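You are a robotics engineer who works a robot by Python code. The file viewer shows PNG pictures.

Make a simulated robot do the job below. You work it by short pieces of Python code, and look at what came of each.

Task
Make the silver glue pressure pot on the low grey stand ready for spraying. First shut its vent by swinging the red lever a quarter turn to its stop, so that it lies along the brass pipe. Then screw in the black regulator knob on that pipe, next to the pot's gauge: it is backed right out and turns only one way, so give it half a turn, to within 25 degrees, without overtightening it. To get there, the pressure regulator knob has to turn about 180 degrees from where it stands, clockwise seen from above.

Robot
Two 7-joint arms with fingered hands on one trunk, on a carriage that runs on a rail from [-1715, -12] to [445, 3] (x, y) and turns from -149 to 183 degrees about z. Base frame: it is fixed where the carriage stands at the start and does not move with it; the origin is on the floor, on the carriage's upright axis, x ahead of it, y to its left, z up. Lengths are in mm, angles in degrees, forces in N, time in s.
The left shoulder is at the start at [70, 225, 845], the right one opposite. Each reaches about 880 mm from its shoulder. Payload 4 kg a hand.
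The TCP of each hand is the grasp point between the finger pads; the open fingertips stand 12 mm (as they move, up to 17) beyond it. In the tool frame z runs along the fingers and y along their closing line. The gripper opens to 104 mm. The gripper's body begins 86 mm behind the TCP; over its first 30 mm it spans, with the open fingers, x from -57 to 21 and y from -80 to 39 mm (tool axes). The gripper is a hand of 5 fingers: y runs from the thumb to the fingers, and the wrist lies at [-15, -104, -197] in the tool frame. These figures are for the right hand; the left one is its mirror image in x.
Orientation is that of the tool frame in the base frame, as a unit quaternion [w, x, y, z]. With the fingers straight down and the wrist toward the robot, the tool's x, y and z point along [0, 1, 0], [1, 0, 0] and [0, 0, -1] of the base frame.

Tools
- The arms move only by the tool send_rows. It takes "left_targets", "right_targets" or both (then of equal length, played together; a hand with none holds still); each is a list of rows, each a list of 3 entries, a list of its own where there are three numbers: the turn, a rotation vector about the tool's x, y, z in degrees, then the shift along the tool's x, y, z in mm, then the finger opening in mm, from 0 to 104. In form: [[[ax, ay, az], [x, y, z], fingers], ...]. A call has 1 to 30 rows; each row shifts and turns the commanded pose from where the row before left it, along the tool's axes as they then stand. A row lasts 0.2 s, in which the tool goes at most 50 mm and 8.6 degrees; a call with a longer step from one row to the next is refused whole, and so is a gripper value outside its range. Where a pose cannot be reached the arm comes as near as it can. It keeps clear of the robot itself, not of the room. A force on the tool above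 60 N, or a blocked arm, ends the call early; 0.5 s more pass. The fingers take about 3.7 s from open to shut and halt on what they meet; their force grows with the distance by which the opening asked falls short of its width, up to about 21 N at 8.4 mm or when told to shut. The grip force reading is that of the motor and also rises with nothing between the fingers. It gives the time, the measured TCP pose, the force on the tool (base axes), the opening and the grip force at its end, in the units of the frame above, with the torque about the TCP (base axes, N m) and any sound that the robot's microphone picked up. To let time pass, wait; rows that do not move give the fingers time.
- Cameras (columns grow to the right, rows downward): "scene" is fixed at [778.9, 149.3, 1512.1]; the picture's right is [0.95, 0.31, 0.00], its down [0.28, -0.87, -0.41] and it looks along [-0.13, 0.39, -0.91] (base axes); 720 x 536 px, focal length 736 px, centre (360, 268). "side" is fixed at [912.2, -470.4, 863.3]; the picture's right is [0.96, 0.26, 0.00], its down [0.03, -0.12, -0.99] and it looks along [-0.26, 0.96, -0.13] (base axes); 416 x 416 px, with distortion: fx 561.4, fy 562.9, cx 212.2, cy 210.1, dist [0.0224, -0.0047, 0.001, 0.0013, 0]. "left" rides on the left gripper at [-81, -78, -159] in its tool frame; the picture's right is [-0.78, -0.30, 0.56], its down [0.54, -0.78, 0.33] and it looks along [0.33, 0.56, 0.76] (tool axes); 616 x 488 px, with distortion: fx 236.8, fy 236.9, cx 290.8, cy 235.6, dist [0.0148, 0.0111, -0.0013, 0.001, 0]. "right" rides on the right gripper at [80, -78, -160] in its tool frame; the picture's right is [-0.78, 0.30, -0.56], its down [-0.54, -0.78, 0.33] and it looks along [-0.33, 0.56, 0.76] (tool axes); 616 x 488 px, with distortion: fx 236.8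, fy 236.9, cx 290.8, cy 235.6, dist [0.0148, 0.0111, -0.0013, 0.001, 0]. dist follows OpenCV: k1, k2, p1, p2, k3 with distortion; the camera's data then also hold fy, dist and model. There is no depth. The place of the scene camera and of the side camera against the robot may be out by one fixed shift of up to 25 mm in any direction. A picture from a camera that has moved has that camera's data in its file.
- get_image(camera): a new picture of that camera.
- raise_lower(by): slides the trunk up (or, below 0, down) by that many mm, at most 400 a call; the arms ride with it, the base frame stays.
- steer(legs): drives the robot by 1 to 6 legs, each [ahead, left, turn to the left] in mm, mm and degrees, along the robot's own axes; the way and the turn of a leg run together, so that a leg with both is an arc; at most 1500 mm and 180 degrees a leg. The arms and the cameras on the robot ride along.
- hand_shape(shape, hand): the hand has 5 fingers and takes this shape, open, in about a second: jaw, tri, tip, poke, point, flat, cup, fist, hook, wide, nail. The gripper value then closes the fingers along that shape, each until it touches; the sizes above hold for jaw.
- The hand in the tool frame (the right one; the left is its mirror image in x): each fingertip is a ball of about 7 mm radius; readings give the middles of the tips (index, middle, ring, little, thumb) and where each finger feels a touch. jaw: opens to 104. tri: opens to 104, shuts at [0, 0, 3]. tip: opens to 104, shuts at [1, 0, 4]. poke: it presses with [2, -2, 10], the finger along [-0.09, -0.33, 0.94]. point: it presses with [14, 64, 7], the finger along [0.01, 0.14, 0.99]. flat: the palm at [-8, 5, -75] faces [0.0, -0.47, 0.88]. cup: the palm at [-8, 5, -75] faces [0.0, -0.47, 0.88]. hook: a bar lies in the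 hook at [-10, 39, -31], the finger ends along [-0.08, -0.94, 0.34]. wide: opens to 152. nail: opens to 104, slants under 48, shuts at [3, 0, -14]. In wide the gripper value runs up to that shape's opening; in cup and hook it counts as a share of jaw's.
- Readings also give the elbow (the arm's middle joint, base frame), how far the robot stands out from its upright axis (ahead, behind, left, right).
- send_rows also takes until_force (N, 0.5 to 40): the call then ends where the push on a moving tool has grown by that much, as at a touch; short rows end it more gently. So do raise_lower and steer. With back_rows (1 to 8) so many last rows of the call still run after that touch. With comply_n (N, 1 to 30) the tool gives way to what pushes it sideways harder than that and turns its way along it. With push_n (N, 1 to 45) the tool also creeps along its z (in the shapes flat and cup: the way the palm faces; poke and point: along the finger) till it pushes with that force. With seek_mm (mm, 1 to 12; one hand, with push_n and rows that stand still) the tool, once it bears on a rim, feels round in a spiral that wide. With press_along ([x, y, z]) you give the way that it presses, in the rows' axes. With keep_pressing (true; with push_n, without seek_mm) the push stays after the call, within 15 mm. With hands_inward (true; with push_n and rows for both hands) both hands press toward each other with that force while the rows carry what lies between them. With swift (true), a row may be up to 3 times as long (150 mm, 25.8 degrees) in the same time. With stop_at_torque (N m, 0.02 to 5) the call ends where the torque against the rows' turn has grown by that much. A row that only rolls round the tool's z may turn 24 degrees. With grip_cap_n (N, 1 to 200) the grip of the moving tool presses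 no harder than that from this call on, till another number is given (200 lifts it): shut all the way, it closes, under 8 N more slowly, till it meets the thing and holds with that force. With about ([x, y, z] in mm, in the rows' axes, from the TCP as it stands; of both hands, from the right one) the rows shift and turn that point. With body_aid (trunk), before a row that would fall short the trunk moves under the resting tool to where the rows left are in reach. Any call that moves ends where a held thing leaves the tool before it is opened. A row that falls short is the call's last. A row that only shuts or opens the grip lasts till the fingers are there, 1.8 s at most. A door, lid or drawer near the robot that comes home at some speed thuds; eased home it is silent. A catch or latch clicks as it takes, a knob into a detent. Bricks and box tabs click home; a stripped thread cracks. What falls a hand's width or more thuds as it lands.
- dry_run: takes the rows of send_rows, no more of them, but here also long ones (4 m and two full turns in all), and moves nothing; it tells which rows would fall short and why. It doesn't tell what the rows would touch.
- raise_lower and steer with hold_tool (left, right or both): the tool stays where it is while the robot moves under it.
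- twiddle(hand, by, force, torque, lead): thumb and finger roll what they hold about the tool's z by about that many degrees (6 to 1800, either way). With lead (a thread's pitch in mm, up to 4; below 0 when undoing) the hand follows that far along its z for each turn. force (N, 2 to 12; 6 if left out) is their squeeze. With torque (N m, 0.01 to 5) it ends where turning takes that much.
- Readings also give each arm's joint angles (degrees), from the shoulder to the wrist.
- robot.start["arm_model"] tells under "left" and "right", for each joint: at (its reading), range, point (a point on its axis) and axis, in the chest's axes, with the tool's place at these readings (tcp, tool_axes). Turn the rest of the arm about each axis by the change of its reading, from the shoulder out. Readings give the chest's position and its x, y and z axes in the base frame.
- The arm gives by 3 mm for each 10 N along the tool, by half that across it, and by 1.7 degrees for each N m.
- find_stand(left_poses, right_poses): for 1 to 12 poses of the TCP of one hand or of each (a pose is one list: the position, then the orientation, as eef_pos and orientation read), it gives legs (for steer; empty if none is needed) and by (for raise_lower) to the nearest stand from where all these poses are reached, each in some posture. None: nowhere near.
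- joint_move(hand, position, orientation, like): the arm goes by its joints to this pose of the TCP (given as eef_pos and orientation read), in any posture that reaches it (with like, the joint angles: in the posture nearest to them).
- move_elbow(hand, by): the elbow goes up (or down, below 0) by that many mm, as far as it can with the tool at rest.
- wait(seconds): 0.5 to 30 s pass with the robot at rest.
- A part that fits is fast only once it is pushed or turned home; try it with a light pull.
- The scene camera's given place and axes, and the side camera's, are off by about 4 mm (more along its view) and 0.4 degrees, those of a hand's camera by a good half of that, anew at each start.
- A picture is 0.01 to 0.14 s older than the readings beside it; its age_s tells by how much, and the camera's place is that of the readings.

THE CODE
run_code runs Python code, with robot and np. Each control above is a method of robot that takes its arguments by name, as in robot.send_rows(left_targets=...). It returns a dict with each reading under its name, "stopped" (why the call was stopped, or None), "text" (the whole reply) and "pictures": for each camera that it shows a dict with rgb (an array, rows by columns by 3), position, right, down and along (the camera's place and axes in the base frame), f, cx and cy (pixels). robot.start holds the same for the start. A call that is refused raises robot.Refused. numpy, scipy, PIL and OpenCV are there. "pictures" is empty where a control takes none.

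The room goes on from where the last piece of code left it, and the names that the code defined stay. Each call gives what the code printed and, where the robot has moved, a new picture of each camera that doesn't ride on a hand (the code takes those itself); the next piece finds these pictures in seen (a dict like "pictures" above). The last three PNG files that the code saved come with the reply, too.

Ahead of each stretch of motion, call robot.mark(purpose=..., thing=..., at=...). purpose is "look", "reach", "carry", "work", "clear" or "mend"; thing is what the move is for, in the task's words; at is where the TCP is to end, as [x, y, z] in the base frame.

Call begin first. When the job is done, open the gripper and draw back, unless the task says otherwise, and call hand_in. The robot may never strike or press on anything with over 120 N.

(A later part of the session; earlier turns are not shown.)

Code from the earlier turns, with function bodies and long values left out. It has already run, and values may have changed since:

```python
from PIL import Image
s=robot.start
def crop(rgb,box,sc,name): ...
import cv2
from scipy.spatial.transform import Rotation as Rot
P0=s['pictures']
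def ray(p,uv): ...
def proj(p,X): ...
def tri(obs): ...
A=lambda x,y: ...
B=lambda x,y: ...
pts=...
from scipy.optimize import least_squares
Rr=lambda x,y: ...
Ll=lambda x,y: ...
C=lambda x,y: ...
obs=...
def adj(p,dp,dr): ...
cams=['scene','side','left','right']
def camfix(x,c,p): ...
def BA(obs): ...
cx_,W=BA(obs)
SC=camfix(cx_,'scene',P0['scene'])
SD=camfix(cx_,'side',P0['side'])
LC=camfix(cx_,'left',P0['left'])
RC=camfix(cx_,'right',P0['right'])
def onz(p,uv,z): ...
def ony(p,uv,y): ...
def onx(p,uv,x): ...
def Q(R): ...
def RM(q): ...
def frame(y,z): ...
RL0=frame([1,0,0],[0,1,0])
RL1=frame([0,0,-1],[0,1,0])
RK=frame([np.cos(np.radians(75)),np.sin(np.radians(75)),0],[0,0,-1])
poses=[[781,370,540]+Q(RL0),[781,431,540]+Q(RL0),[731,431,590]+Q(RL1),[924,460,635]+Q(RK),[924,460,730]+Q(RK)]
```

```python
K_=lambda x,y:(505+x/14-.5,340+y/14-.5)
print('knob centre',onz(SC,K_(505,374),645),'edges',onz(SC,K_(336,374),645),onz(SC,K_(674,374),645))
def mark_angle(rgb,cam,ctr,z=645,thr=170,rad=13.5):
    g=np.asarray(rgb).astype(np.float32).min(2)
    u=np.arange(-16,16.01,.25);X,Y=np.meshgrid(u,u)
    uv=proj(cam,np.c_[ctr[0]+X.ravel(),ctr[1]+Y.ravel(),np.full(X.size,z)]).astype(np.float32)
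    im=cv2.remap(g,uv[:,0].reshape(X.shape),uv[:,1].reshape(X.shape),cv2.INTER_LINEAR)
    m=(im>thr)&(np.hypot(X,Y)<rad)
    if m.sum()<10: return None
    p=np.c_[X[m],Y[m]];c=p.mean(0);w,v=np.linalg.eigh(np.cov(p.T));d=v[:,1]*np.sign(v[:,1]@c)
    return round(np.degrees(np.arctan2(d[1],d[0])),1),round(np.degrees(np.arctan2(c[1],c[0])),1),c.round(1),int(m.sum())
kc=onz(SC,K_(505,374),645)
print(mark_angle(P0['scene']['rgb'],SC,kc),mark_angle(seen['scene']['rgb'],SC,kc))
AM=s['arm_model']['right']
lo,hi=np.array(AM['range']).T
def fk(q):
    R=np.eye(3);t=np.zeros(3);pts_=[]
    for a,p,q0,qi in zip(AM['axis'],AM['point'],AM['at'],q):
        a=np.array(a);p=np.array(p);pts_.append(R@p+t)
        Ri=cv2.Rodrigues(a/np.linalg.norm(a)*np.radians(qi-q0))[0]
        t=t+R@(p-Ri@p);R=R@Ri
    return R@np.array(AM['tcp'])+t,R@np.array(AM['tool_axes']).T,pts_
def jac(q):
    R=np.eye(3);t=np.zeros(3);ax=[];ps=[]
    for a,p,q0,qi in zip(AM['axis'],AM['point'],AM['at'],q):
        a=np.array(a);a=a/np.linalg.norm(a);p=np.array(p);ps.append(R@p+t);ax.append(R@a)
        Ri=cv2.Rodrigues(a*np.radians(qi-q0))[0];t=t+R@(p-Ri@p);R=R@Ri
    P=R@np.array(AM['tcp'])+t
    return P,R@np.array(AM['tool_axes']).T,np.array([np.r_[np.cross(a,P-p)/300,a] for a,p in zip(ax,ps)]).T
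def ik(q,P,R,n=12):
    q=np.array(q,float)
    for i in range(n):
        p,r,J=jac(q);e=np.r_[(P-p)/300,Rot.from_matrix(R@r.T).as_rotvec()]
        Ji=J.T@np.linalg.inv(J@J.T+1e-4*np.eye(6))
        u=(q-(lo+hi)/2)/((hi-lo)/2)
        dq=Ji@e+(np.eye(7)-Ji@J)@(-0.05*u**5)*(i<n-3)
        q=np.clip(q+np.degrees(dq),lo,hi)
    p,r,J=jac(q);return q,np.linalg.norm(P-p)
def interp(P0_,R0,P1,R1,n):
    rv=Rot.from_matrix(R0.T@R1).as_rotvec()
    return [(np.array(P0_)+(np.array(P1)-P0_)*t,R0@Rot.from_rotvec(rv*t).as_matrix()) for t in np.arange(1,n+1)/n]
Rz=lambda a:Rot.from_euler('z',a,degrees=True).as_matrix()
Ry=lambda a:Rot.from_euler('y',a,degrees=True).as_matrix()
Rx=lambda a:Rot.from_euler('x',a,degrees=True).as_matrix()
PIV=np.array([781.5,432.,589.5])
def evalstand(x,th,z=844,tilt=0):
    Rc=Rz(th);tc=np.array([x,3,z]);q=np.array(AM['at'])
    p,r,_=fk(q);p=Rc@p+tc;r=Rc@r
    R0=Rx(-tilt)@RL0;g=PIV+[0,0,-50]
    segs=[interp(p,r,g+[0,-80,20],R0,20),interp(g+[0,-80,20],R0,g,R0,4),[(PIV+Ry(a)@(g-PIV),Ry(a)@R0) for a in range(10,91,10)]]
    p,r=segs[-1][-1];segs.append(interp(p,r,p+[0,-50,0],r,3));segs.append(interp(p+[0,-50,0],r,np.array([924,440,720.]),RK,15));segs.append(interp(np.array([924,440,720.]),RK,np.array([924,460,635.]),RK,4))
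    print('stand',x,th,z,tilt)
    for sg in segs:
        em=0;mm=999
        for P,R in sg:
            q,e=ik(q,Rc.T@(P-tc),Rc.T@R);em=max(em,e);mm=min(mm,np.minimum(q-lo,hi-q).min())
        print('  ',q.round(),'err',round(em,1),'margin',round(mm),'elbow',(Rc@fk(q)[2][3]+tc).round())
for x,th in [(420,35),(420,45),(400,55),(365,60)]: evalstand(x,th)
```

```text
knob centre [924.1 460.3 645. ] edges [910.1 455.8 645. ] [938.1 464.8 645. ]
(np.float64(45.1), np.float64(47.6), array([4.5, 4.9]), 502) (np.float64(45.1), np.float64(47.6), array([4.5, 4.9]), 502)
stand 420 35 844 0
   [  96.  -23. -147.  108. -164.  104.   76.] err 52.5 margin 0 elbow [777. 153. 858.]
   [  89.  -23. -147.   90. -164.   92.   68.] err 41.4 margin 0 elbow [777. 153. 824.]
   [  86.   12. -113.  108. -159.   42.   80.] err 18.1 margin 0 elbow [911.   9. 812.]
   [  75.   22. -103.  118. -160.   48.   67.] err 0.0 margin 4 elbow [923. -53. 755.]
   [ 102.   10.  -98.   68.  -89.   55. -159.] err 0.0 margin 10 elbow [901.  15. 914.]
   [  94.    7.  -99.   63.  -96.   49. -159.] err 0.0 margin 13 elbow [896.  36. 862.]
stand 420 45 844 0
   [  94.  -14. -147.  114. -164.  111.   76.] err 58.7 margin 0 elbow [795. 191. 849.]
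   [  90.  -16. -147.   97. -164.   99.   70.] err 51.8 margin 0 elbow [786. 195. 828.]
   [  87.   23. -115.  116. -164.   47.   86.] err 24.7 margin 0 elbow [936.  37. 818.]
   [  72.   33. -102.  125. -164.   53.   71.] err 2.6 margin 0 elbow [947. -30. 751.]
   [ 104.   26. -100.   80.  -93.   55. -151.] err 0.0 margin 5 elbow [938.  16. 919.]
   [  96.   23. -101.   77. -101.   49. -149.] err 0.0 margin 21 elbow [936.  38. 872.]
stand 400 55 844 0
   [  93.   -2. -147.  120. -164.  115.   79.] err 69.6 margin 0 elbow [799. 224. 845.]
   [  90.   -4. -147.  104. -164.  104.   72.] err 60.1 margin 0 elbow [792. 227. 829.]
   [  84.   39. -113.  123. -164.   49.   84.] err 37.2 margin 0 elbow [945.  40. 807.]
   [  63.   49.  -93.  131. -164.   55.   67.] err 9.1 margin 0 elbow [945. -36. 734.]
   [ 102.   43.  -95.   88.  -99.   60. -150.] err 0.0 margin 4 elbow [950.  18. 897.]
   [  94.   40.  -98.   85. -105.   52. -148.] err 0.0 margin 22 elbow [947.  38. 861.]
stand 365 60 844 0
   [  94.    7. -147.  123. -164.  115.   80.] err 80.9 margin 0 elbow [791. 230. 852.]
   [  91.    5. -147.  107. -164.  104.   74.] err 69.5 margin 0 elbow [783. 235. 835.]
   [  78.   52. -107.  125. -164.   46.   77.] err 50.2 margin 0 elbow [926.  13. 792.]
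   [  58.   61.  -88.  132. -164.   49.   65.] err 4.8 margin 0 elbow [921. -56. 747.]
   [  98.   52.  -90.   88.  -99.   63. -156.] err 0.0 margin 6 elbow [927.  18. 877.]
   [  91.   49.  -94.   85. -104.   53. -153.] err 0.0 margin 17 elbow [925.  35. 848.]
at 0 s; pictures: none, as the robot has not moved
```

```python
def setarm(h):
    global AM,lo,hi
    AM=s['arm_model'][h];lo,hi=np.array(AM['range']).T
def ik(q,P,R,n=12,gain=0.25):
    q=np.array(q,float)
    for i in range(n):
        p,r,J=jac(q);e=np.r_[(P-p)/300,cv2.Rodrigues(R@r.T)[0].ravel()]
        Ji=J.T@np.linalg.inv(J@J.T+1e-4*np.eye(6))
        g=np.exp(-(q-lo)/15)-np.exp(-(hi-q)/15)
        dq=Ji@e+(np.eye(7)-Ji@J)@(gain*g)*(i<n-3)
        q=np.clip(q+np.degrees(dq),lo,hi)
    p,r,J=jac(q);return q,np.linalg.norm(P-p)
def evalstand(x,th,z=844,tilt=0,yaw=0,hand='right',sgn=1,knob=True):
    setarm(hand)
    Rc=Rz(th);tc=np.array([x,3,z]);q=np.array(AM['at'])
    p,r,_=fk(q);p=Rc@p+tc;r=Rc@r
    R0=Rz(yaw)@Rx(-tilt)@frame([sgn,0,0],[0,1,0]);g=PIV+[0,0,-50];pre=g-80*R0[:,2]
    segs=[interp(p,r,pre,R0,20),interp(pre,R0,g,R0,4),[(PIV+Ry(a)@(g-PIV),Ry(a)@R0) for a in range(10,91,10)]]
    p,r=segs[-1][-1];segs.append(interp(p,r,p+[0,-50,0],r,3))
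    if knob:
        segs.append(interp(p+[0,-50,0],r,np.array([924,440,720.]),RK,15));segs.append(interp(np.array([924,440,720.]),RK,np.array([924,460,635.]),RK,4))
    print('stand',x,th,z,tilt,yaw,hand,sgn)
    for sg in segs:
        em=0;mm=999;jm=0
        for P,R in sg:
            qo=q;q,e=ik(q,Rc.T@(P-tc),Rc.T@R);em=max(em,e);mm=min(mm,np.minimum(q-lo,hi-q).min());jm=max(jm,abs(q-qo).max())
        print('  ',q.round(),'err',round(em,1),'margin',round(mm),'step',round(jm),'elbow',(Rc@fk(q)[2][3]+tc).round())
for a in [(420,35,844,0),(420,35,744,0),(420,35,700,0),(420,35,844,30),(420,35,744,30),(370,45,744,20),(420,35,844,0,0,'left',1,False),(420,35,844,30,0,'left',1,False),(420,35,844,30,0,'left',-1,False)]: evalstand(*a)
```

```text
stand 420 35 844 0 0 right 1
   [  92.  -23. -147.  105. -164.  103.   75.] err 53.7 margin 0 step 22 elbow [778. 153. 838.]
   [  89.  -23. -147.   90. -164.   92.   68.] err 43.4 margin 0 step 4 elbow [777. 153. 824.]
   [  72.   16.  -98.  108. -155.   48.   60.] err 24.9 margin 0 step 11 elbow [906. -20. 738.]
   [  58.   23.  -87.  118. -157.   54.   48.] err 0.0 margin 7 step 5 elbow [897. -80. 677.]
   [  99.   11.  -92.   68.  -93.   58. -160.] err 0.0 margin 12 step 17 elbow [904.  15. 898.]
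   [  93.    7.  -97.   63.  -97.   50. -159.] err 0.0 margin 13 step 2 elbow [897.  36. 859.]
stand 420 35 744 0 0 right 1
   [ 109.  -22. -147.  118. -164.  102.   74.] err 38.0 margin 0 step 22 elbow [775. 142. 831.]
   [ 107.  -23. -147.  103. -164.   91.   67.] err 17.6 margin 0 step 4 elbow [771. 148. 818.]
   [  88.   16.  -97.  114. -140.   50.   63.] err 12.9 margin 0 step 7 elbow [920. -10. 730.]
   [  82.   23.  -92.  124. -143.   56.   60.] err 0.0 margin 20 step 3 elbow [932. -52. 700.]
   [ 107.    8.  -87.   60.  -88.   67. -165.] err 0.0 margin 7 step 19 elbow [887.  25. 842.]
   [ 100.    6.  -91.   61.  -92.   59. -163.] err 0.0 margin 8 step 2 elbow [891.  37. 801.]
stand 420 35 700 0 0 right 1
   [ 117.  -19. -147.  123. -164.  100.   73.] err 32.8 margin 0 step 20 elbow [774. 126. 829.]
   [ 114.  -20. -145.  108. -164.   90.   65.] err 12.1 margin 0 step 4 elbow [776. 132. 812.]
   [  94.   16.  -95.  114. -133.   51.   62.] err 7.2 margin 0 step 7 elbow [920. -11. 722.]
   [  91.   23.  -92.  124. -135.   55.   62.] err 0.0 margin 20 step 3 elbow [935. -50. 704.]
   [ 110.    5.  -84.   54.  -86.   71. -168.] err 0.0 margin 4 step 20 elbow [875.  33. 817.]
   [ 103.    5.  -88.   58.  -90.   64. -165.] err 0.0 margin 5 step 2 elbow [884.  41. 776.]
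stand 420 35 844 30 0 right 1
   [ 102.   -2. -136.  117. -164.   83.   29.] err 2.6 margin 0 step 9 elbow [865.  73. 900.]
   [  94.   -9. -135.  100. -164.   76.   25.] err 1.2 margin 0 step 5 elbow [843. 103. 854.]
   [ 72.  21. -94.  96. -95.  30. -16.] err 0.0 margin 1 step 16 elbow [918. -47. 744.]
   [  69.   29.  -91.  106. -101.   32.  -13.] err 0.0 margin 38 step 3 elbow [925. -95. 734.]
   [  99.   11.  -91.   68.  -94.   58. -160.] err 0.0 margin 12 step 15 elbow [905.  16. 895.]
   [  93.    7.  -97.   63.  -97.   50. -159.] err 0.0 margin 13 step 2 elbow [897.  36. 858.]
stand 420 35 744 30 0 right 1
   [ 109.    7. -122.  125. -156.   83.   15.] err 0.0 margin 8 step 8 elbow [888.  22. 844.]
   [ 104.   -2. -124.  108. -156.   77.   16.] err 0.0 margin 8 step 4 elbow [860.  74. 817.]
   [ 81.  22. -87. 101. -91.  38. -10.] err 0.0 margin 11 step 11 elbow [929. -47. 692.]
   [ 79.  30. -86. 111. -94.  39.  -7.] err 0.0 margin 33 step 3 elbow [939. -93. 688.]
   [ 106.    8.  -86.   60.  -88.   67. -165.] err 0.0 margin 7 step 15 elbow [888.  25. 840.]
   [ 100.    6.  -91.   61.  -92.   59. -163.] err 0.0 margin 8 step 2 elbow [891.  37. 801.]
stand 370 45 744 20 0 right 1
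   [ 114.   15. -142.  130. -164.   86.   38.] err 28.4 margin 0 step 13 elbow [852.  56. 865.]
   [ 109.    6. -141.  114. -164.   79.   38.] err 22.0 margin 0 step 4 elbow [826. 106. 842.]
   [  83.   39.  -90.  111. -107.   35.   12.] err 6.6 margin 0 step 12 elbow [913. -52. 710.]
   [  80.   47.  -87.  120. -109.   37.   13.] err 0.0 margin 24 step 3 elbow [ 916. -101.  701.]
   [ 106.   23.  -86.   64.  -89.   69. -167.] err 0.0 margin 5 step 18 elbow [879.  28. 831.]
   [  99.   23.  -91.   66.  -92.   60. -165.] err 0.0 margin 6 step 2 elbow [883.  38. 796.]
stand 420 35 844 0 0 left 1
   [ -66.  147.   37.  122.   32. -115.   97.] err 304.1 margin 0 step 11 elbow [472. 527. 948.]
   [ -66.  147.   37.  120.   10. -115.   68.] err 295.6 margin 0 step 10 elbow [471. 528. 948.]
   [ -66.  147.   52.  115.   67. -101.  -15.] err 266.7 margin 0 step 10 elbow [474. 525. 952.]
   [ -66.  147.   56.  117.   72. -104.   -7.] err 198.3 margin 0 step 3 elbow [474. 525. 953.]
stand 420 35 844 30 0 left 1
   [ -66.  147.   51.  129.   30. -109.   77.] err 208.7 margin 0 step 8 elbow [473. 525. 952.]
   [-66. 147.  42. 123.  20. -97.  74.] err 202.1 margin 0 step 3 elbow [472. 527. 949.]
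   [ -66.  147.   54.   95.   89. -102.   -8.] err 187.8 margin 0 step 10 elbow [474. 525. 953.]
   [ -66.  147.   56.   98.   93. -104.   -1.] err 202.6 margin 0 step 2 elbow [474. 524. 954.]
stand 420 35 844 30 0 left -1
   [ -66.  147.   56.  108.   94. -107.  172.] err 187.4 margin 0 step 22 elbow [474. 525. 953.]
   [ -66.  147.   54.  100.   86. -111.  172.] err 207.7 margin 0 step 2 elbow [474. 525. 953.]
   [ -66.  147.   33.   89.  102. -115.  172.] err 258.1 margin 0 step 4 elbow [471. 528. 947.]
   [ -66.  147.   37.   93.  109. -115.  172.] err 256.6 margin 0 step 2 elbow [471. 528. 948.]
at 0 s; pictures: none, as the robot has not moved
```

```python
for a in [(440,35,844,20,15),(440,35,844,15,25),(440,35,844,25,20),(440,45,844,25,20),(440,25,844,25,20),(440,35,780,20,20),(440,35,844,35,10),(440,35,844,0,30)]: evalstand(*a)
```

```text
stand 440 35 844 20 15 right 1
   [  87.   17. -131.  123. -164.   75.   18.] err 122.5 margin 0 step 25 elbow [945. -25. 813.]
   [ 101.  -18. -147.  102. -164.   72.   53.] err 42.4 margin 0 step 33 elbow [821. 135. 888.]
   [  36.   16.  -63.  103. -132.   37.  -14.] err 76.8 margin 0 step 26 elbow [838. -90. 582.]
   [  32.   24.  -62.  112. -132.   37.  -13.] err 0.0 margin 32 step 3 elbow [ 840. -139.  579.]
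   [  99.   11.  -91.   71.  -97.   59. -156.] err 0.0 margin 16 step 12 elbow [924.  16. 895.]
   [  93.    7.  -98.   67.  -99.   50. -154.] err 0.0 margin 17 step 3 elbow [917.  36. 861.]
stand 440 35 844 15 25 right 1
   [   3.    4.  -27.  109. -151.   34. -121.] err 6.2 margin 0 step 18 elbow [ 665. -134.  506.]
   [   4.   -9.  -28.   98. -157.   31. -128.] err 0.0 margin 7 step 4 elbow [624. -67. 512.]
   [  16.    6.  -45.  101. -131.   36.  -38.] err 0.0 margin 8 step 11 elbow [727. -96. 522.]
   [  14.   15.  -47.  110. -131.   33.  -33.] err 0.0 margin 32 step 4 elbow [ 747. -149.  526.]
   [  98.   11.  -90.   71.  -97.   60. -156.] err 0.0 margin 16 step 10 elbow [925.  16. 892.]
   [  93.    7.  -98.   67.  -99.   50. -154.] err 0.0 margin 17 step 3 elbow [917.  36. 860.]
stand 440 35 844 25 20 right 1
   [  16.   16.  -45.  117. -164.   49.  -83.] err 48.2 margin 0 step 28 elbow [ 756. -145.  529.]
   [  -0.  -19.  -24.  102. -164.   42. -129.] err 31.4 margin 0 step 27 elbow [571. -33. 526.]
   [  28.   12.  -53.   99. -119.   39.  -39.] err 28.5 margin 0 step 17 elbow [799. -91. 555.]
   [  28.   22.  -57.  108. -119.   35.  -34.] err 0.0 margin 36 step 4 elbow [ 823. -142.  566.]
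   [  98.   11.  -90.   71.  -97.   60. -156.] err 0.0 margin 16 step 10 elbow [925.  16. 893.]
   [  93.    7.  -98.   67.  -99.   50. -154.] err 0.0 margin 17 step 3 elbow [917.  36. 861.]
stand 440 45 844 25 20 right 1
   [  15.   29.  -44.  125. -164.   52.  -67.] err 67.7 margin 0 step 27 elbow [ 820. -151.  553.]
   [  -5.  -21.  -13.  110. -164.   43. -134.] err 36.6 margin 0 step 39 elbow [555. -22. 528.]
   [  17.   16.  -39.  107. -125.   44.  -39.] err 28.9 margin 0 step 16 elbow [788. -85. 534.]
   [  15.   26.  -41.  115. -123.   39.  -35.] err 0.0 margin 29 step 4 elbow [ 814. -139.  548.]
   [  97.   26.  -88.   83. -103.   63. -149.] err 0.0 margin 23 step 9 elbow [962.  21. 882.]
   [  94.   23.  -97.   80. -106.   52. -146.] err 0.0 margin 24 step 3 elbow [956.  39. 861.]
stand 440 25 844 25 20 right 1
   [  20.    8.  -51.  109. -164.   46.  -89.] err 32.2 margin 0 step 24 elbow [ 729. -143.  530.]
   [   6.  -18.  -36.   94. -164.   40. -122.] err 29.8 margin 0 step 18 elbow [593. -47. 527.]
   [  39.    6.  -66.   90. -110.   34.  -42.] err 23.3 margin 0 step 16 elbow [805. -96. 584.]
   [  40.   16.  -71.  100. -110.   30.  -37.] err 0.0 margin 33 step 3 elbow [ 827. -146.  593.]
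   [  98.   -6.  -89.   57.  -92.   58. -165.] err 0.0 margin 7 step 12 elbow [878.  17. 891.]
   [  91.  -10.  -95.   51.  -94.   51. -166.] err 0.0 margin 6 step 2 elbow [867.  38. 849.]
stand 440 35 780 20 20 right 1
   [  17.   14.  -42.  121. -164.   51.  -84.] err 38.4 margin 0 step 25 elbow [ 758. -134.  466.]
   [   4.  -16.  -28.  108. -164.   47. -119.] err 35.2 margin 0 step 21 elbow [598. -32. 458.]
   [  31.   11.  -51.  108. -132.   45.  -20.] err 32.2 margin 0 step 17 elbow [805. -77. 497.]
   [  30.   21.  -54.  117. -132.   43.  -15.] err 0.0 margin 27 step 4 elbow [ 827. -128.  505.]
   [ 103.    9.  -87.   67.  -92.   65. -159.] err 0.0 margin 13 step 12 elbow [916.  20. 860.]
   [  98.    7.  -94.   66.  -95.   56. -157.] err 0.0 margin 14 step 2 elbow [914.  35. 826.]
stand 440 35 844 35 10 right 1
   [  99.    7. -130.  119. -164.   73.   12.] err 19.1 margin 0 step 12 elbow [918.  29. 886.]
   [  96.   -5. -133.  102. -164.   68.   16.] err 15.4 margin 0 step 5 elbow [877.  89. 863.]
   [ 66.  21. -91.  95. -90.  23. -33.] err 7.3 margin 0 step 18 elbow [929. -55. 712.]
   [ 63.  29. -90. 105. -96.  24. -30.] err 0.0 margin 39 step 3 elbow [ 936. -104.  707.]
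   [  99.   11.  -92.   71.  -96.   59. -155.] err 0.0 margin 17 step 14 elbow [924.  15. 898.]
   [  93.    7.  -98.   67.  -99.   50. -154.] err 0.0 margin 17 step 2 elbow [917.  36. 862.]
stand 440 35 844 0 30 right 1
   [  17.   23.  -50.   96. -120.   -0. -122.] err 0.0 margin 7 step 15 elbow [ 782. -177.  543.]
   [  15.    7.  -45.   88. -126.    5. -128.] err 0.0 margin 30 step 4 elbow [ 727. -105.  521.]
   [   1.   -7.  -37.  102. -145.   31.  -39.] err 0.0 margin 16 step 12 elbow [614. -86. 508.]
   [  -3.    0.  -37.  111. -143.   31.  -37.] err 0.0 margin 19 step 3 elbow [ 617. -136.  504.]
   [  98.   11.  -89.   71.  -98.   60. -156.] err 0.0 margin 16 step 10 elbow [925.  16. 889.]
   [  93.    7.  -98.   67.  -99.   50. -154.] err 0.0 margin 17 step 3 elbow [917.  36. 860.]
at 0 s; pictures: none, as the robot has not moved
```

```python
FD=np.array([.01,.14,.99]);FD/=np.linalg.norm(FD)
TIPC=np.array([14,64,7.])-7*FD
def Rpoint(tilt,yaw,roll):
    # finger along +Y tilted down; roll 0 = palm down, 90 = palm to -X
    F=frame([0,1,0],FD)
    return Rz(yaw)@Rx(-tilt)@Ry(roll)@frame([0,0,1],[0,1,0])@F.T
def evalpush(x,th,z,tilt,yaw,r0,r1,az=70):
    setarm('right');RK=frame([np.cos(np.radians(az)),np.sin(np.radians(az)),0],[0,0,-1])
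    Rc=Rz(th);tc=np.array([x,3,z]);q=np.array(AM['at'])
    p,r,_=fk(q);p=Rc@p+tc;r=Rc@r
    def pose(a):
        R=Rpoint(tilt,yaw,r0+(r1-r0)*a/90);return PIV+Ry(a)@np.array([16,6,-60])-R@TIPC,R
    g,R0=pose(0);pre=g+[10,-70,20]
    segs=[interp(p,r,pre,R0,20),interp(pre,R0,g,R0,4),[pose(a) for a in range(10,91,10)]]
    p,r=segs[-1][-1];segs.append(interp(p,r,p+[0,-50,0],r,3))
    segs.append(interp(p+[0,-50,0],r,np.array([924,440,720.]),RK,15));segs.append(interp(np.array([924,440,720.]),RK,np.array([924,460,635.]),RK,4))
    print('stand',x,th,z,tilt,yaw,r0,r1)
    for sg in segs:
        em=0;mm=999;jm=0
        for P,R in sg:
            qo=q;q,e=ik(q,Rc.T@(P-tc),Rc.T@R,gain=.06);em=max(em,e);mm=min(mm,np.minimum(q-lo,hi-q).min());jm=max(jm,abs(q-qo).max())
        print('  ',q.round(),'err',round(em,1),'margin',round(mm),'step',round(jm),'elbow',(Rc@fk(q)[2][3]+tc).round(),'wrist',(Rc@fk(q)[2][5]+tc).round())
for a in [(420,45,844,20,0,0,0),(420,45,844,20,0,30,30),(420,45,844,20,0,-45,0),(420,45,844,20,0,135,135),(420,45,844,25,15,120,160),(420,45,844,25,20,0,0),(420,45,780,20,0,0,0),(380,55,844,20,0,0,0)]: evalpush(*a)
```

```text
stand 420 45 844 20 0 0 0
   [   9.   35.  -44.   98. -159.  -19. -169.] err 67.4 margin 0 step 39 elbow [ 802. -196.  565.] wrist [835. 115. 495.]
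   [  17.   25.  -49.   86. -159.  -19. -171.] err 0.0 margin 1 step 3 elbow [ 796. -126.  548.] wrist [825. 185. 475.]
   [   7.   19.  -43.  101. -164.   -6. -172.] err 2.8 margin 0 step 2 elbow [ 736. -135.  522.] wrist [749. 185. 519.]
   [   1.   25.  -41.  108. -164.   -8. -172.] err 2.7 margin 0 step 2 elbow [ 735. -185.  530.] wrist [749. 135. 519.]
   [  82.   23.  -65.   82. -119.   78. -151.] err 2.1 margin 0 step 9 elbow [935.  37. 808.] wrist [902. 337. 917.]
   [  80.   22.  -76.   78. -120.   66. -148.] err 0.0 margin 21 step 3 elbow [932.  40. 792.] wrist [902. 357. 832.]
stand 420 45 844 20 0 30 30
   [  98.  -23. -147.  117. -164.  110.   38.] err 160.7 margin 0 step 33 elbow [746. 212. 868.] wrist [573. 176. 600.]
   [  93.  -23. -147.  103. -164.   99.   30.] err 153.5 margin 0 step 4 elbow [746. 213. 843.] wrist [576. 239. 572.]
   [  96.  -23. -147.  108. -164.  105.   22.] err 120.9 margin 0 step 2 elbow [746. 213. 860.] wrist [579. 222. 586.]
   [  96.  -23. -147.  116. -164.  113.   26.] err 68.7 margin 0 step 3 elbow [746. 213. 859.] wrist [569. 179. 593.]
   [ 112.   24. -112.   82.  -89.   50. -144.] err 94.8 margin 0 step 32 elbow [924.  19. 957.] wrist [902. 337. 917.]
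   [ 102.   21. -111.   78.  -99.   45. -140.] err 0.0 margin 30 step 3 elbow [928.  45. 902.] wrist [902. 357. 832.]
stand 420 45 844 20 0 -45 0
   [  40.   48.  -72.   93. -164.  -28. -172.] err 21.5 margin 0 step 20 elbow [ 911. -165.  662.] wrist [925. 135. 551.]
   [  44.   36.  -75.   81. -164.  -27. -172.] err 5.2 margin 0 step 3 elbow [903. -95. 642.] wrist [915. 205. 531.]
   [   7.   19.  -43.  101. -164.   -6. -172.] err 4.6 margin 0 step 5 elbow [ 736. -135.  522.] wrist [749. 185. 519.]
   [   1.   25.  -41.  108. -164.   -8. -172.] err 2.7 margin 0 step 2 elbow [ 735. -185.  530.] wrist [749. 135. 519.]
   [  82.   23.  -65.   82. -119.   78. -151.] err 2.1 margin 0 step 9 elbow [935.  37. 808.] wrist [902. 337. 917.]
   [  80.   22.  -76.   78. -120.   66. -148.] err 0.0 margin 21 step 3 elbow [932.  40. 792.] wrist [902. 357. 832.]
stand 420 45 844 20 0 135 135
   [  77.   28. -107.  126. -164.   77.   37.] err 6.3 margin 0 step 9 elbow [942.   4. 771.] wrist [691. 189. 698.]
   [  82.   16. -113.  112. -161.   71.   42.] err 2.0 margin 0 step 4 elbow [914.  71. 792.] wrist [681. 259. 678.]
   [  93.    3. -115.  116. -151.   78.   53.] err 0.0 margin 3 step 2 elbow [869. 135. 854.] wrist [605. 259. 722.]
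   [  95.    5. -118.  125. -153.   83.   59.] err 0.0 margin 11 step 3 elbow [879. 123. 864.] wrist [605. 209. 722.]
   [ 114.   23. -114.   82.  -87.   48. -144.] err 0.0 margin 12 step 17 elbow [920.  20. 966.] wrist [902. 337. 917.]
   [ 103.   21. -112.   78.  -98.   44. -140.] err 0.0 margin 30 step 3 elbow [926.  46. 907.] wrist [902. 357. 832.]
stand 420 45 844 25 15 120 160
   [  64.   39.  -97.  128. -164.   66.    1.] err 25.3 margin 0 step 7 elbow [944. -70. 722.] wrist [724. 160. 685.]
   [  68.   27. -100.  114. -164.   62.    5.] err 23.8 margin 0 step 4 elbow [930.   0. 726.] wrist [715. 230. 664.]
   [  76.   19.  -89.  114. -133.   68.   25.] err 7.5 margin 0 step 5 elbow [919.  53. 767.] wrist [689. 277. 775.]
   [  77.   25.  -91.  124. -135.   70.   29.] err 0.0 margin 20 step 3 elbow [936.  21. 771.] wrist [689. 227. 775.]
   [ 104.   26.  -98.   82.  -98.   58. -144.] err 0.0 margin 22 step 12 elbow [937.  18. 915.] wrist [902. 337. 917.]
   [  96.   23. -101.   78. -105.   51. -141.] err 0.0 margin 29 step 2 elbow [935.  40. 873.] wrist [902. 357. 832.]
stand 420 45 844 25 20 0 0
   [  46.   47.  -86.   88. -150.  -35. -155.] err 0.5 margin 0 step 13 elbow [ 921. -144.  673.] wrist [921. 136. 517.]
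   [  51.   34.  -90.   76. -146.  -36. -157.] err 0.0 margin 15 step 4 elbow [912. -71. 659.] wrist [911. 206. 497.]
   [  41.   35.  -77.   94. -149.  -19. -162.] err 0.0 margin 9 step 2 elbow [893. -97. 629.] wrist [835. 206. 541.]
   [  36.   42.  -74.  101. -151.  -19. -163.] err 0.0 margin 9 step 3 elbow [ 893. -146.  633.] wrist [835. 156. 541.]
   [  92.   26.  -80.   82. -109.   69. -147.] err 0.0 margin 11 step 8 elbow [943.  24. 858.] wrist [902. 337. 917.]
   [  87.   23.  -88.   78. -113.   59. -145.] err 0.0 margin 26 step 2 elbow [937.  38. 829.] wrist [902. 357. 832.]
stand 420 45 780 20 0 0 0
   [   9.   38.  -40.  109. -158.   -9. -167.] err 51.5 margin 0 step 33 elbow [ 810. -204.  509.] wrist [835. 115. 495.]
   [  17.   27.  -45.   98. -160.   -9. -169.] err 0.0 margin 3 step 3 elbow [ 803. -135.  489.] wrist [825. 185. 475.]
   [   9.   19.  -40.  111. -164.    5. -172.] err 3.3 margin 0 step 2 elbow [ 742. -130.  460.] wrist [749. 185. 519.]
   [   2.   25.  -38.  118. -164.    4. -172.] err 3.0 margin 0 step 3 elbow [ 741. -182.  467.] wrist [749. 135. 519.]
   [  89.   21.  -64.   78. -114.   82. -153.] err 0.6 margin 0 step 9 elbow [933.  46. 785.] wrist [902. 337. 917.]
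   [  86.   22.  -75.   77. -115.   70. -149.] err 0.0 margin 20 step 3 elbow [933.  45. 765.] wrist [902. 357. 832.]
stand 380 55 844 20 0 0 0
   [  -2.   43.  -30.  100. -157.  -23. -167.] err 68.4 margin 0 step 40 elbow [ 792. -189.  587.] wrist [835. 115. 495.]
   [   9.   34.  -37.   89. -157.  -22. -169.] err 0.0 margin 3 step 3 elbow [ 788. -121.  562.] wrist [825. 185. 475.]
   [   0.   26.  -31.  104. -164.   -9. -172.] err 0.7 margin 0 step 2 elbow [ 732. -135.  535.] wrist [749. 185. 519.]
   [  -8.   31.  -27.  110. -164.  -11. -172.] err 0.6 margin 0 step 3 elbow [ 730. -184.  549.] wrist [749. 135. 519.]
   [  77.   38.  -57.   86. -119.   81. -155.] err 0.0 margin 1 step 9 elbow [922.  43. 791.] wrist [902. 337. 917.]
   [  75.   38.  -68.   83. -120.   67. -151.] err 0.0 margin 18 step 3 elbow [920.  41. 778.] wrist [902. 357. 832.]
at 0 s; pictures: none, as the robot has not moved
```

```python
def rows_from(p,R,poses,grips):
    rows=[];p=np.array(p,float)
    if np.isscalar(grips): grips=[grips]*len(poses)
    for (P,Rn),g in zip(poses,grips):
        rows.append([np.degrees(Rot.from_matrix(R.T@Rn).as_rotvec()).round(4).tolist(),(R.T@(np.array(P)-p)).round(3).tolist(),float(g)])
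        p=np.array(P,float);R=Rn
    return rows
def RKf(az): return frame([np.cos(np.radians(az)),np.sin(np.radians(az)),0],[0,0,-1])
def dry_virtual(x,th,z,poses):
    Rc=Rz(th);tc=np.array([x,3,z-844.4])
    ps=[(Rc.T@(P-tc),Rc.T@R) for P,R in poses]
    return robot.dry_run(right_targets=rows_from(s['right_eef_pos'],RM(s['right_orientation']),ps,50))
def pinchpath(tilt,yaw,sgn=1):
    R0=Rz(yaw)@Rx(-tilt)@frame([sgn,0,0],[0,1,0]);g=PIV+[0,0,-50];pre=g-70*R0[:,2]
    ps=[(pre,R0),(g,R0)]+[(PIV+Ry(a)@(g-PIV),Ry(a)@R0) for a in range(15,91,15)]
    p,r=ps[-1];ps+=[(p+[0,-50,0],r),(np.array([924,440,720.]),RKf(70)),(np.array([924,460,635.]),RKf(70))]
    return ps
import time
for a in [(420,40,844,0,0),(420,40,844,30,0),(420,40,744,20,0),(440,35,844,0,30)]:
    t=time.time();r=dry_virtual(*a[:3],pinchpath(*a[3:]));print(a,time.time()-t,r)
```

```text
(420, 40, 844, 0, 0) 0.7036819458007812 {'stopped': None, 'text': 'right hand would fall short: row 1, 2, 3, 4, 5, 6, 7, 8, 9, 10 (row 1: joint 5 at its end (1 is at the shoulder); short by 146.0 mm and 39.0 degrees; another posture of the arm reaches the last pose; with body_aid the robot looks for a place from which the rows are in reach)\nright fingertips at the last pose, as now bent (base frame): [[728.0, 61.0, 632.0], [737.0, 47.0, 631.0], [746.0, 32.0, 635.0], [751.0, 18.0, 654.0], [630.0, -3.0, 632.0]]', 'right hand would fall short': 'row 1, 2, 3, 4, 5, 6, 7, 8, 9, 10 (row 1: joint 5 at its end (1 is at the shoulder); short by 146.0 mm and 39.0 degrees; another posture of the arm reaches the last pose; with body_aid the robot looks for a place from which the rows are in reach)', 'right fingertips at the last pose, as now bent (base frame)': [[728.0, 61.0, 632.0], [737.0, 47.0, 631.0], [746.0, 32.0, 635.0], [751.0,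 18.0, 654.0], [630.0, -3.0, 632.0]], 'pictures': {}}
(420, 40, 844, 30, 0) 0.24733519554138184 {'stopped': None, 'text': 'every row is in reach\nright fingertips at the last pose, as now bent (base frame): [[728.0, 61.0, 632.0], [737.0, 46.0, 631.0], [746.0, 32.0, 635.0], [752.0, 18.0, 654.0], [630.0, -3.0, 633.0]]', 'every row is in reach': '', 'right fingertips at the last pose, as now bent (base frame)': [[728.0, 61.0, 632.0], [737.0, 46.0, 631.0], [746.0, 32.0, 635.0], [752.0, 18.0, 654.0], [630.0, -3.0, 633.0]], 'pictures': {}}
(420, 40, 744, 20, 0) 0.23300433158874512 {'stopped': None, 'text': 'every row is in reach\nright fingertips at the last pose, as now bent (base frame): [[728.0, 61.0, 732.0], [737.0, 47.0, 731.0], [745.0, 32.0, 735.0], [751.0, 18.0, 754.0], [629.0, -3.0, 732.0]]', 'every row is in reach': '', 'right fingertips at the last pose, as now bent (base frame)': [[728.0, 61.0, 732.0], [737.0, 47.0, 731.0], [745.0, 32.0, 735.0], [751.0, 18.0, 754.0], [629.0, -3.0, 732.0]], 'pictures': {}}
(440, 35, 844, 0, 30) 0.2692599296569824 {'stopped': None, 'text': 'every row is in reach\nright fingertips at the last pose, as now bent (base frame): [[703.0, 136.0, 632.0], [714.0, 122.0, 631.0], [724.0, 108.0, 635.0], [731.0, 95.0, 654.0], [611.0, 64.0, 633.0]]', 'every row is in reach': '', 'right fingertips at the last pose, as now bent (base frame)': [[703.0, 136.0, 632.0], [714.0, 122.0, 631.0], [724.0, 108.0, 635.0], [731.0, 95.0, 654.0], [611.0, 64.0, 633.0]], 'pictures': {}}
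at 0 s; pictures: scene, side
```

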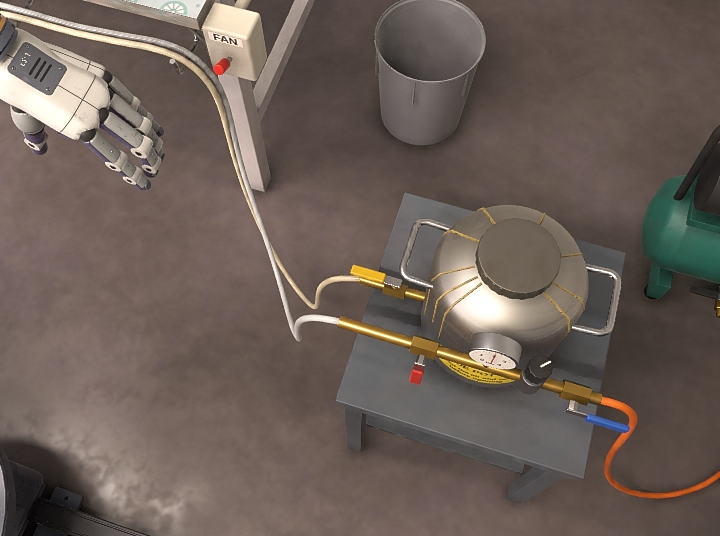

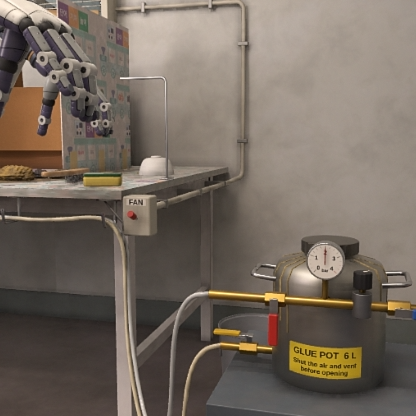

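```python
for x,th in [(420,30),(420,40),(420,50),(380,40),(380,50),(340,50),(340,60),(400,35)]:
    out=[]
    for tilt in (15,20,25,30,35):
        r=dry_virtual(x,th,844,pinchpath(tilt,0));out.append('ok' if 'every row' in r['text'] else r['text'][28:75])
    print(x,th,out)
RK=RKf(70)
for a in [(400,40,844,30),(380,45,844,30),(350,50,844,30)]: evalstand(*a)
```

```text
420 30 [' row 1, 2, 3, 4, 5, 6, 7, 10, 11 (row 1: joint ', ' row 1, 2, 3, 10, 11 (row 1: joint 3, 5 at its ', 'ok', 'ok', 'ok']
420 40 [' row 1, 2, 3, 4, 5, 6, 7, 10, 11 (row 1: joint ', ' row 1, 2, 5, 10, 11 (row 1: joint 3, 5 at its ', ' row 10, 11 (row 10: joint 3, 5 at its end (1 i', 'ok', 'ok']
420 50 [' row 1, 2, 3, 4, 5, 6, 7 (row 1: joint 3, 5 at ', ' row 1, 2, 3, 5, 6 (row 1: joint 3, 5 at its en', ' row 1, 2, 10, 11 (row 1: joint 3, 5 at its end', ' row 10, 11 (row 10: joint 3, 5 at its end (1 i', 'ok']
380 40 [' row 1, 2, 3, 4, 5, 6, 10, 11 (row 1: joint 3, ', ' row 1, 2, 3, 4, 5, 10, 11 (row 1: joint 3, 5 a', ' row 1, 2, 4, 10, 11 (row 1: joint 3, 5 at its ', ' row 10, 11 (row 10: joint 3, 5 at its end (1 i', 'ok']
380 50 [' row 1, 2, 3, 4, 5, 6, 7 (row 1: joint 3, 5 at ', ' row 1, 2, 3, 4, 5, 6, 10, 11 (row 1: joint 3, ', ' row 1, 2, 3, 4, 5, 10, 11 (row 1: joint 3, 5 a', ' row 1, 2, 10, 11 (row 1: joint 3, 5 at its end', ' row 10, 11 (row 10: joint 3, 5 at its end (1 i']
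340 50 [' row 1, 2, 3, 4, 5, 6, 10, 11 (row 1: joint 3, ', ' row 1, 2, 3, 4, 5, 10, 11 (row 1: joint 3, 5 a', ' row 1, 2, 3, 4, 5, 10, 11 (row 1: joint 3, 5 a', ' row 1, 2, 3, 10, 11 (row 1: joint 3, 5 at its ', 'ok']
340 60 [' row 1, 2, 3, 4, 5, 6 (row 1: joint 3, 5 at its', ' row 1, 2, 3, 4, 5, 6 (row 1: joint 3, 5 at its', ' row 1, 2, 3, 4, 5 (row 1: joint 3, 5 at its en', ' row 1, 2, 3, 4 (row 1: joint 3, 5 at its end (', ' row 1, 2 (row 1: joint 3, 5 at its end (1 is a']
400 35 [' row 1, 2, 3, 4, 5, 6, 7, 10, 11 (row 1: joint ', ' row 1, 2, 3, 5, 10, 11 (row 1: joint 3, 5 at i', ' row 1, 10, 11 (row 1: joint 3, 5 at its end (1', 'ok', 'ok']
stand 400 40 844 30 0 right 1
   [ 103.    4. -139.  120. -164.   83.   31.] err 8.5 margin 0 step 10 elbow [862.  82. 906.]
   [  96.   -3. -138.  103. -164.   76.   28.] err 6.1 margin 0 step 5 elbow [839. 115. 864.]
   [ 73.  28. -94.  98. -93.  29. -17.] err 0.2 margin 0 step 17 elbow [917. -45. 752.]
   [ 69.  36. -91. 108. -98.  30. -14.] err 0.0 margin 36 step 3 elbow [922. -95. 743.]
   [ 100.   18.  -93.   72.  -98.   59. -152.] err 0.0 margin 20 step 14 elbow [904.  17. 898.]
   [  94.   15.  -98.   68. -101.   51. -150.] err 0.0 margin 20 step 2 elbow [897.  38. 862.]
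stand 380 45 844 30 0 right 1
   [ 104.   12. -142.  123. -164.   84.   32.] err 17.7 margin 0 step 11 elbow [861.  87. 909.]
   [  97.    4. -141.  106. -164.   77.   30.] err 14.0 margin 0 step 4 elbow [836. 125. 872.]
   [ 73.  36. -94. 101. -91.  28. -19.] err 6.1 margin 0 step 18 elbow [913. -45. 759.]
   [ 69.  44. -91. 110. -96.  29. -17.] err 0.0 margin 34 step 3 elbow [916. -96. 752.]
   [  99.   27.  -93.   75.  -98.   60. -153.] err 0.0 margin 19 step 14 elbow [902.  17. 894.]
   [  94.   23.  -99.   71. -102.   51. -151.] err 0.0 margin 20 step 2 elbow [897.  38. 862.]
stand 350 50 844 30 0 right 1
   [ 104.   23. -144.  125. -164.   83.   29.] err 35.2 margin 0 step 11 elbow [861.  74. 904.]
   [  98.   13. -143.  108. -164.   76.   31.] err 29.7 margin 0 step 4 elbow [829. 127. 877.]
   [ 72.  45. -92. 101. -85.  27. -26.] err 16.7 margin 0 step 19 elbow [896. -49. 765.]
   [ 68.  53. -89. 110. -88.  28. -25.] err 0.0 margin 34 step 3 elbow [898. -99. 762.]
   [  99.   35.  -91.   76.  -98.   61. -156.] err 0.0 margin 16 step 13 elbow [888.  18. 887.]
   [  93.   32.  -98.   72. -101.   51. -154.] err 0.0 margin 17 step 3 elbow [884.  38. 859.]
at 0 s; pictures: scene, side
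```

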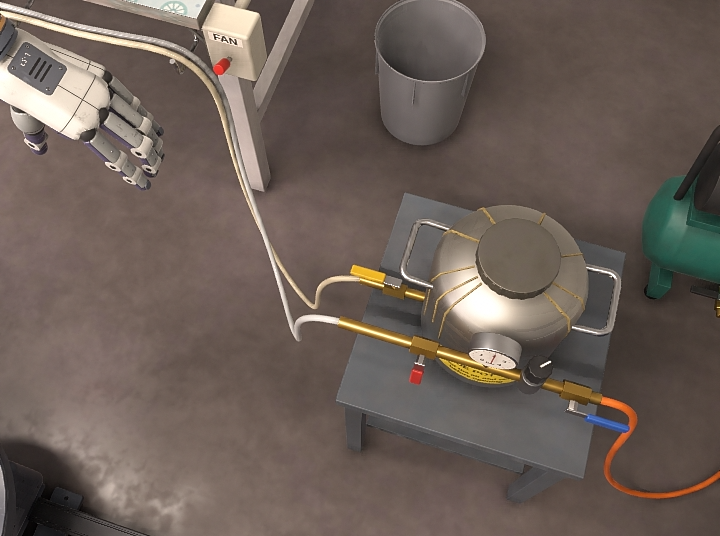

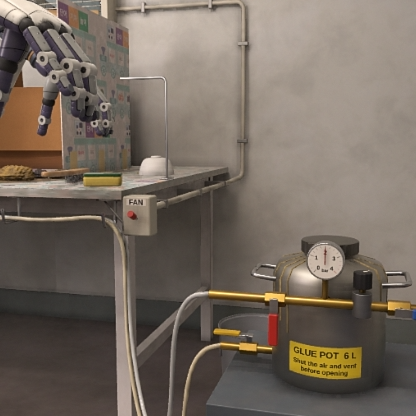

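```python
robot.mark(purpose="reach",thing="red vent lever",at=[893,358,892])
def show(r,h='right'):
    print('t',r['time'],'stopped',r['stopped'])
    for k,v in r.items():
        if k in('text','pictures','time','stopped','chest axes','stands out','trunk travel left (down, up)') or k.startswith('left'): continue
        print(' ',k,v)
r=robot.steer(legs=[[428,-114,30]]);show(r);print(r['left_eef_pos'])
```

```text
t 2.8 stopped None
  right_eef_pos [893.4, 361.9, 890.7]
  right_orientation [0.001, 0.5, 0.866, 0.0]
  right_wrist_force [-0.1, 0.6, 0.4]
  right_ft_torque [0.04, 0.01, 0.02]
  right_grip_width 103.8
  right_grip_force 0.0
  right_shape jaw
  right_fingertips [[6.2, 57.6, 2.8], [-10.8, 59.0, 4.0], [-27.8, 59.1, -0.2], [-42.7, 57.2, -19.3], [0.7, -59.5, 1.6]]
  right_joint angles [113.8, 3.0, -79.2, 73.6, -105.5, 95.8, -111.4]
  right_elbow [878.5, -0.6, 987.0]
  robot x, y, heading [438.7, 4.5, 29.7]
  chest position [436.9, 4.3, 845.4]
[564.3, 595.5, 875.1]
at 3 s; pictures: scene, side
```

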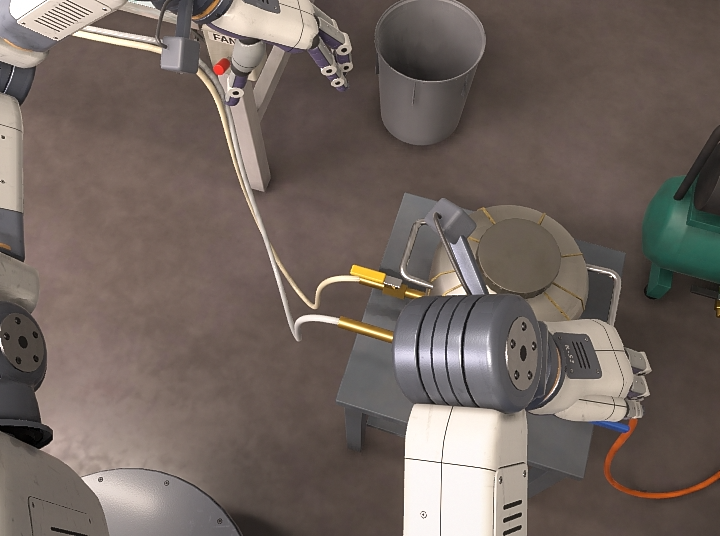

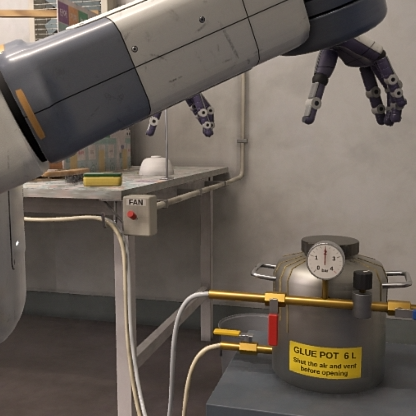

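```python
last=r
g1=robot.get_image(camera='right');R1=g1['pictures']['right'];L1=robot.get_image(camera='left')['pictures']['left']
def around(p,X,w,h,sc,name,marks=()):
    u,v=proj(p,np.array(X,float))[0];box=(int(u-w/2),int(v-h/2),int(u-w/2)+w,int(v-h/2)+h)
    im=Image.fromarray(np.asarray(p['rgb']).astype('uint8')).crop(box).resize((w*sc,h*sc),Image.BICUBIC)
    a=np.array(im)
    for M in marks:
        uu,vv=proj(p,np.array(M,float))[0];cv2.circle(a,(int((uu+.5-box[0])*sc),int((vv+.5-box[1])*sc)),3,(0,255,0),-1)
    Image.fromarray(a).save(name);print(name,box,sc)
    return lambda x,y:(box[0]+x/sc-.5,box[1]+y/sc-.5)
mk=list(W.values())+[kc]
fR1=around(camfix(cx_,'right',R1),[850,460,590],240,240,5,'a.png',mk)
fL1=around(camfix(cx_,'left',L1),[800,460,590],220,220,5,'b.png',mk)
for tilt in (20,25,30,35):
    print(tilt,robot.dry_run(right_targets=rows_from(last['right_eef_pos'],RM(last['right_orientation']),pinchpath(tilt,0),50))['text'][:150])
```

```text
a.png (18, 157, 258, 397) 5
b.png (363, 66, 583, 286) 5
20 right hand would fall short: row 1, 2, 3, 10, 11 (row 1: the arm would meet the robot's body; short by 24.0 mm and 5.0 degrees; another posture of the
25 every row is in reach
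right fingertips at the last pose, as now bent (base frame): [[938.0, 517.0, 632.0], [954.0, 512.0, 631.0], [970.0, 506.0, 635.0
30 every row is in reach
right fingertips at the last pose, as now bent (base frame): [[938.0, 517.0, 632.0], [954.0, 512.0, 631.0], [970.0, 506.0, 635.0
35 every row is in reach
right fingertips at the last pose, as now bent (base frame): [[938.0, 517.0, 632.0], [955.0, 512.0, 631.0], [970.0, 506.0, 635.0
at 3 s; pictures: scene, side, a.png, b.png
```

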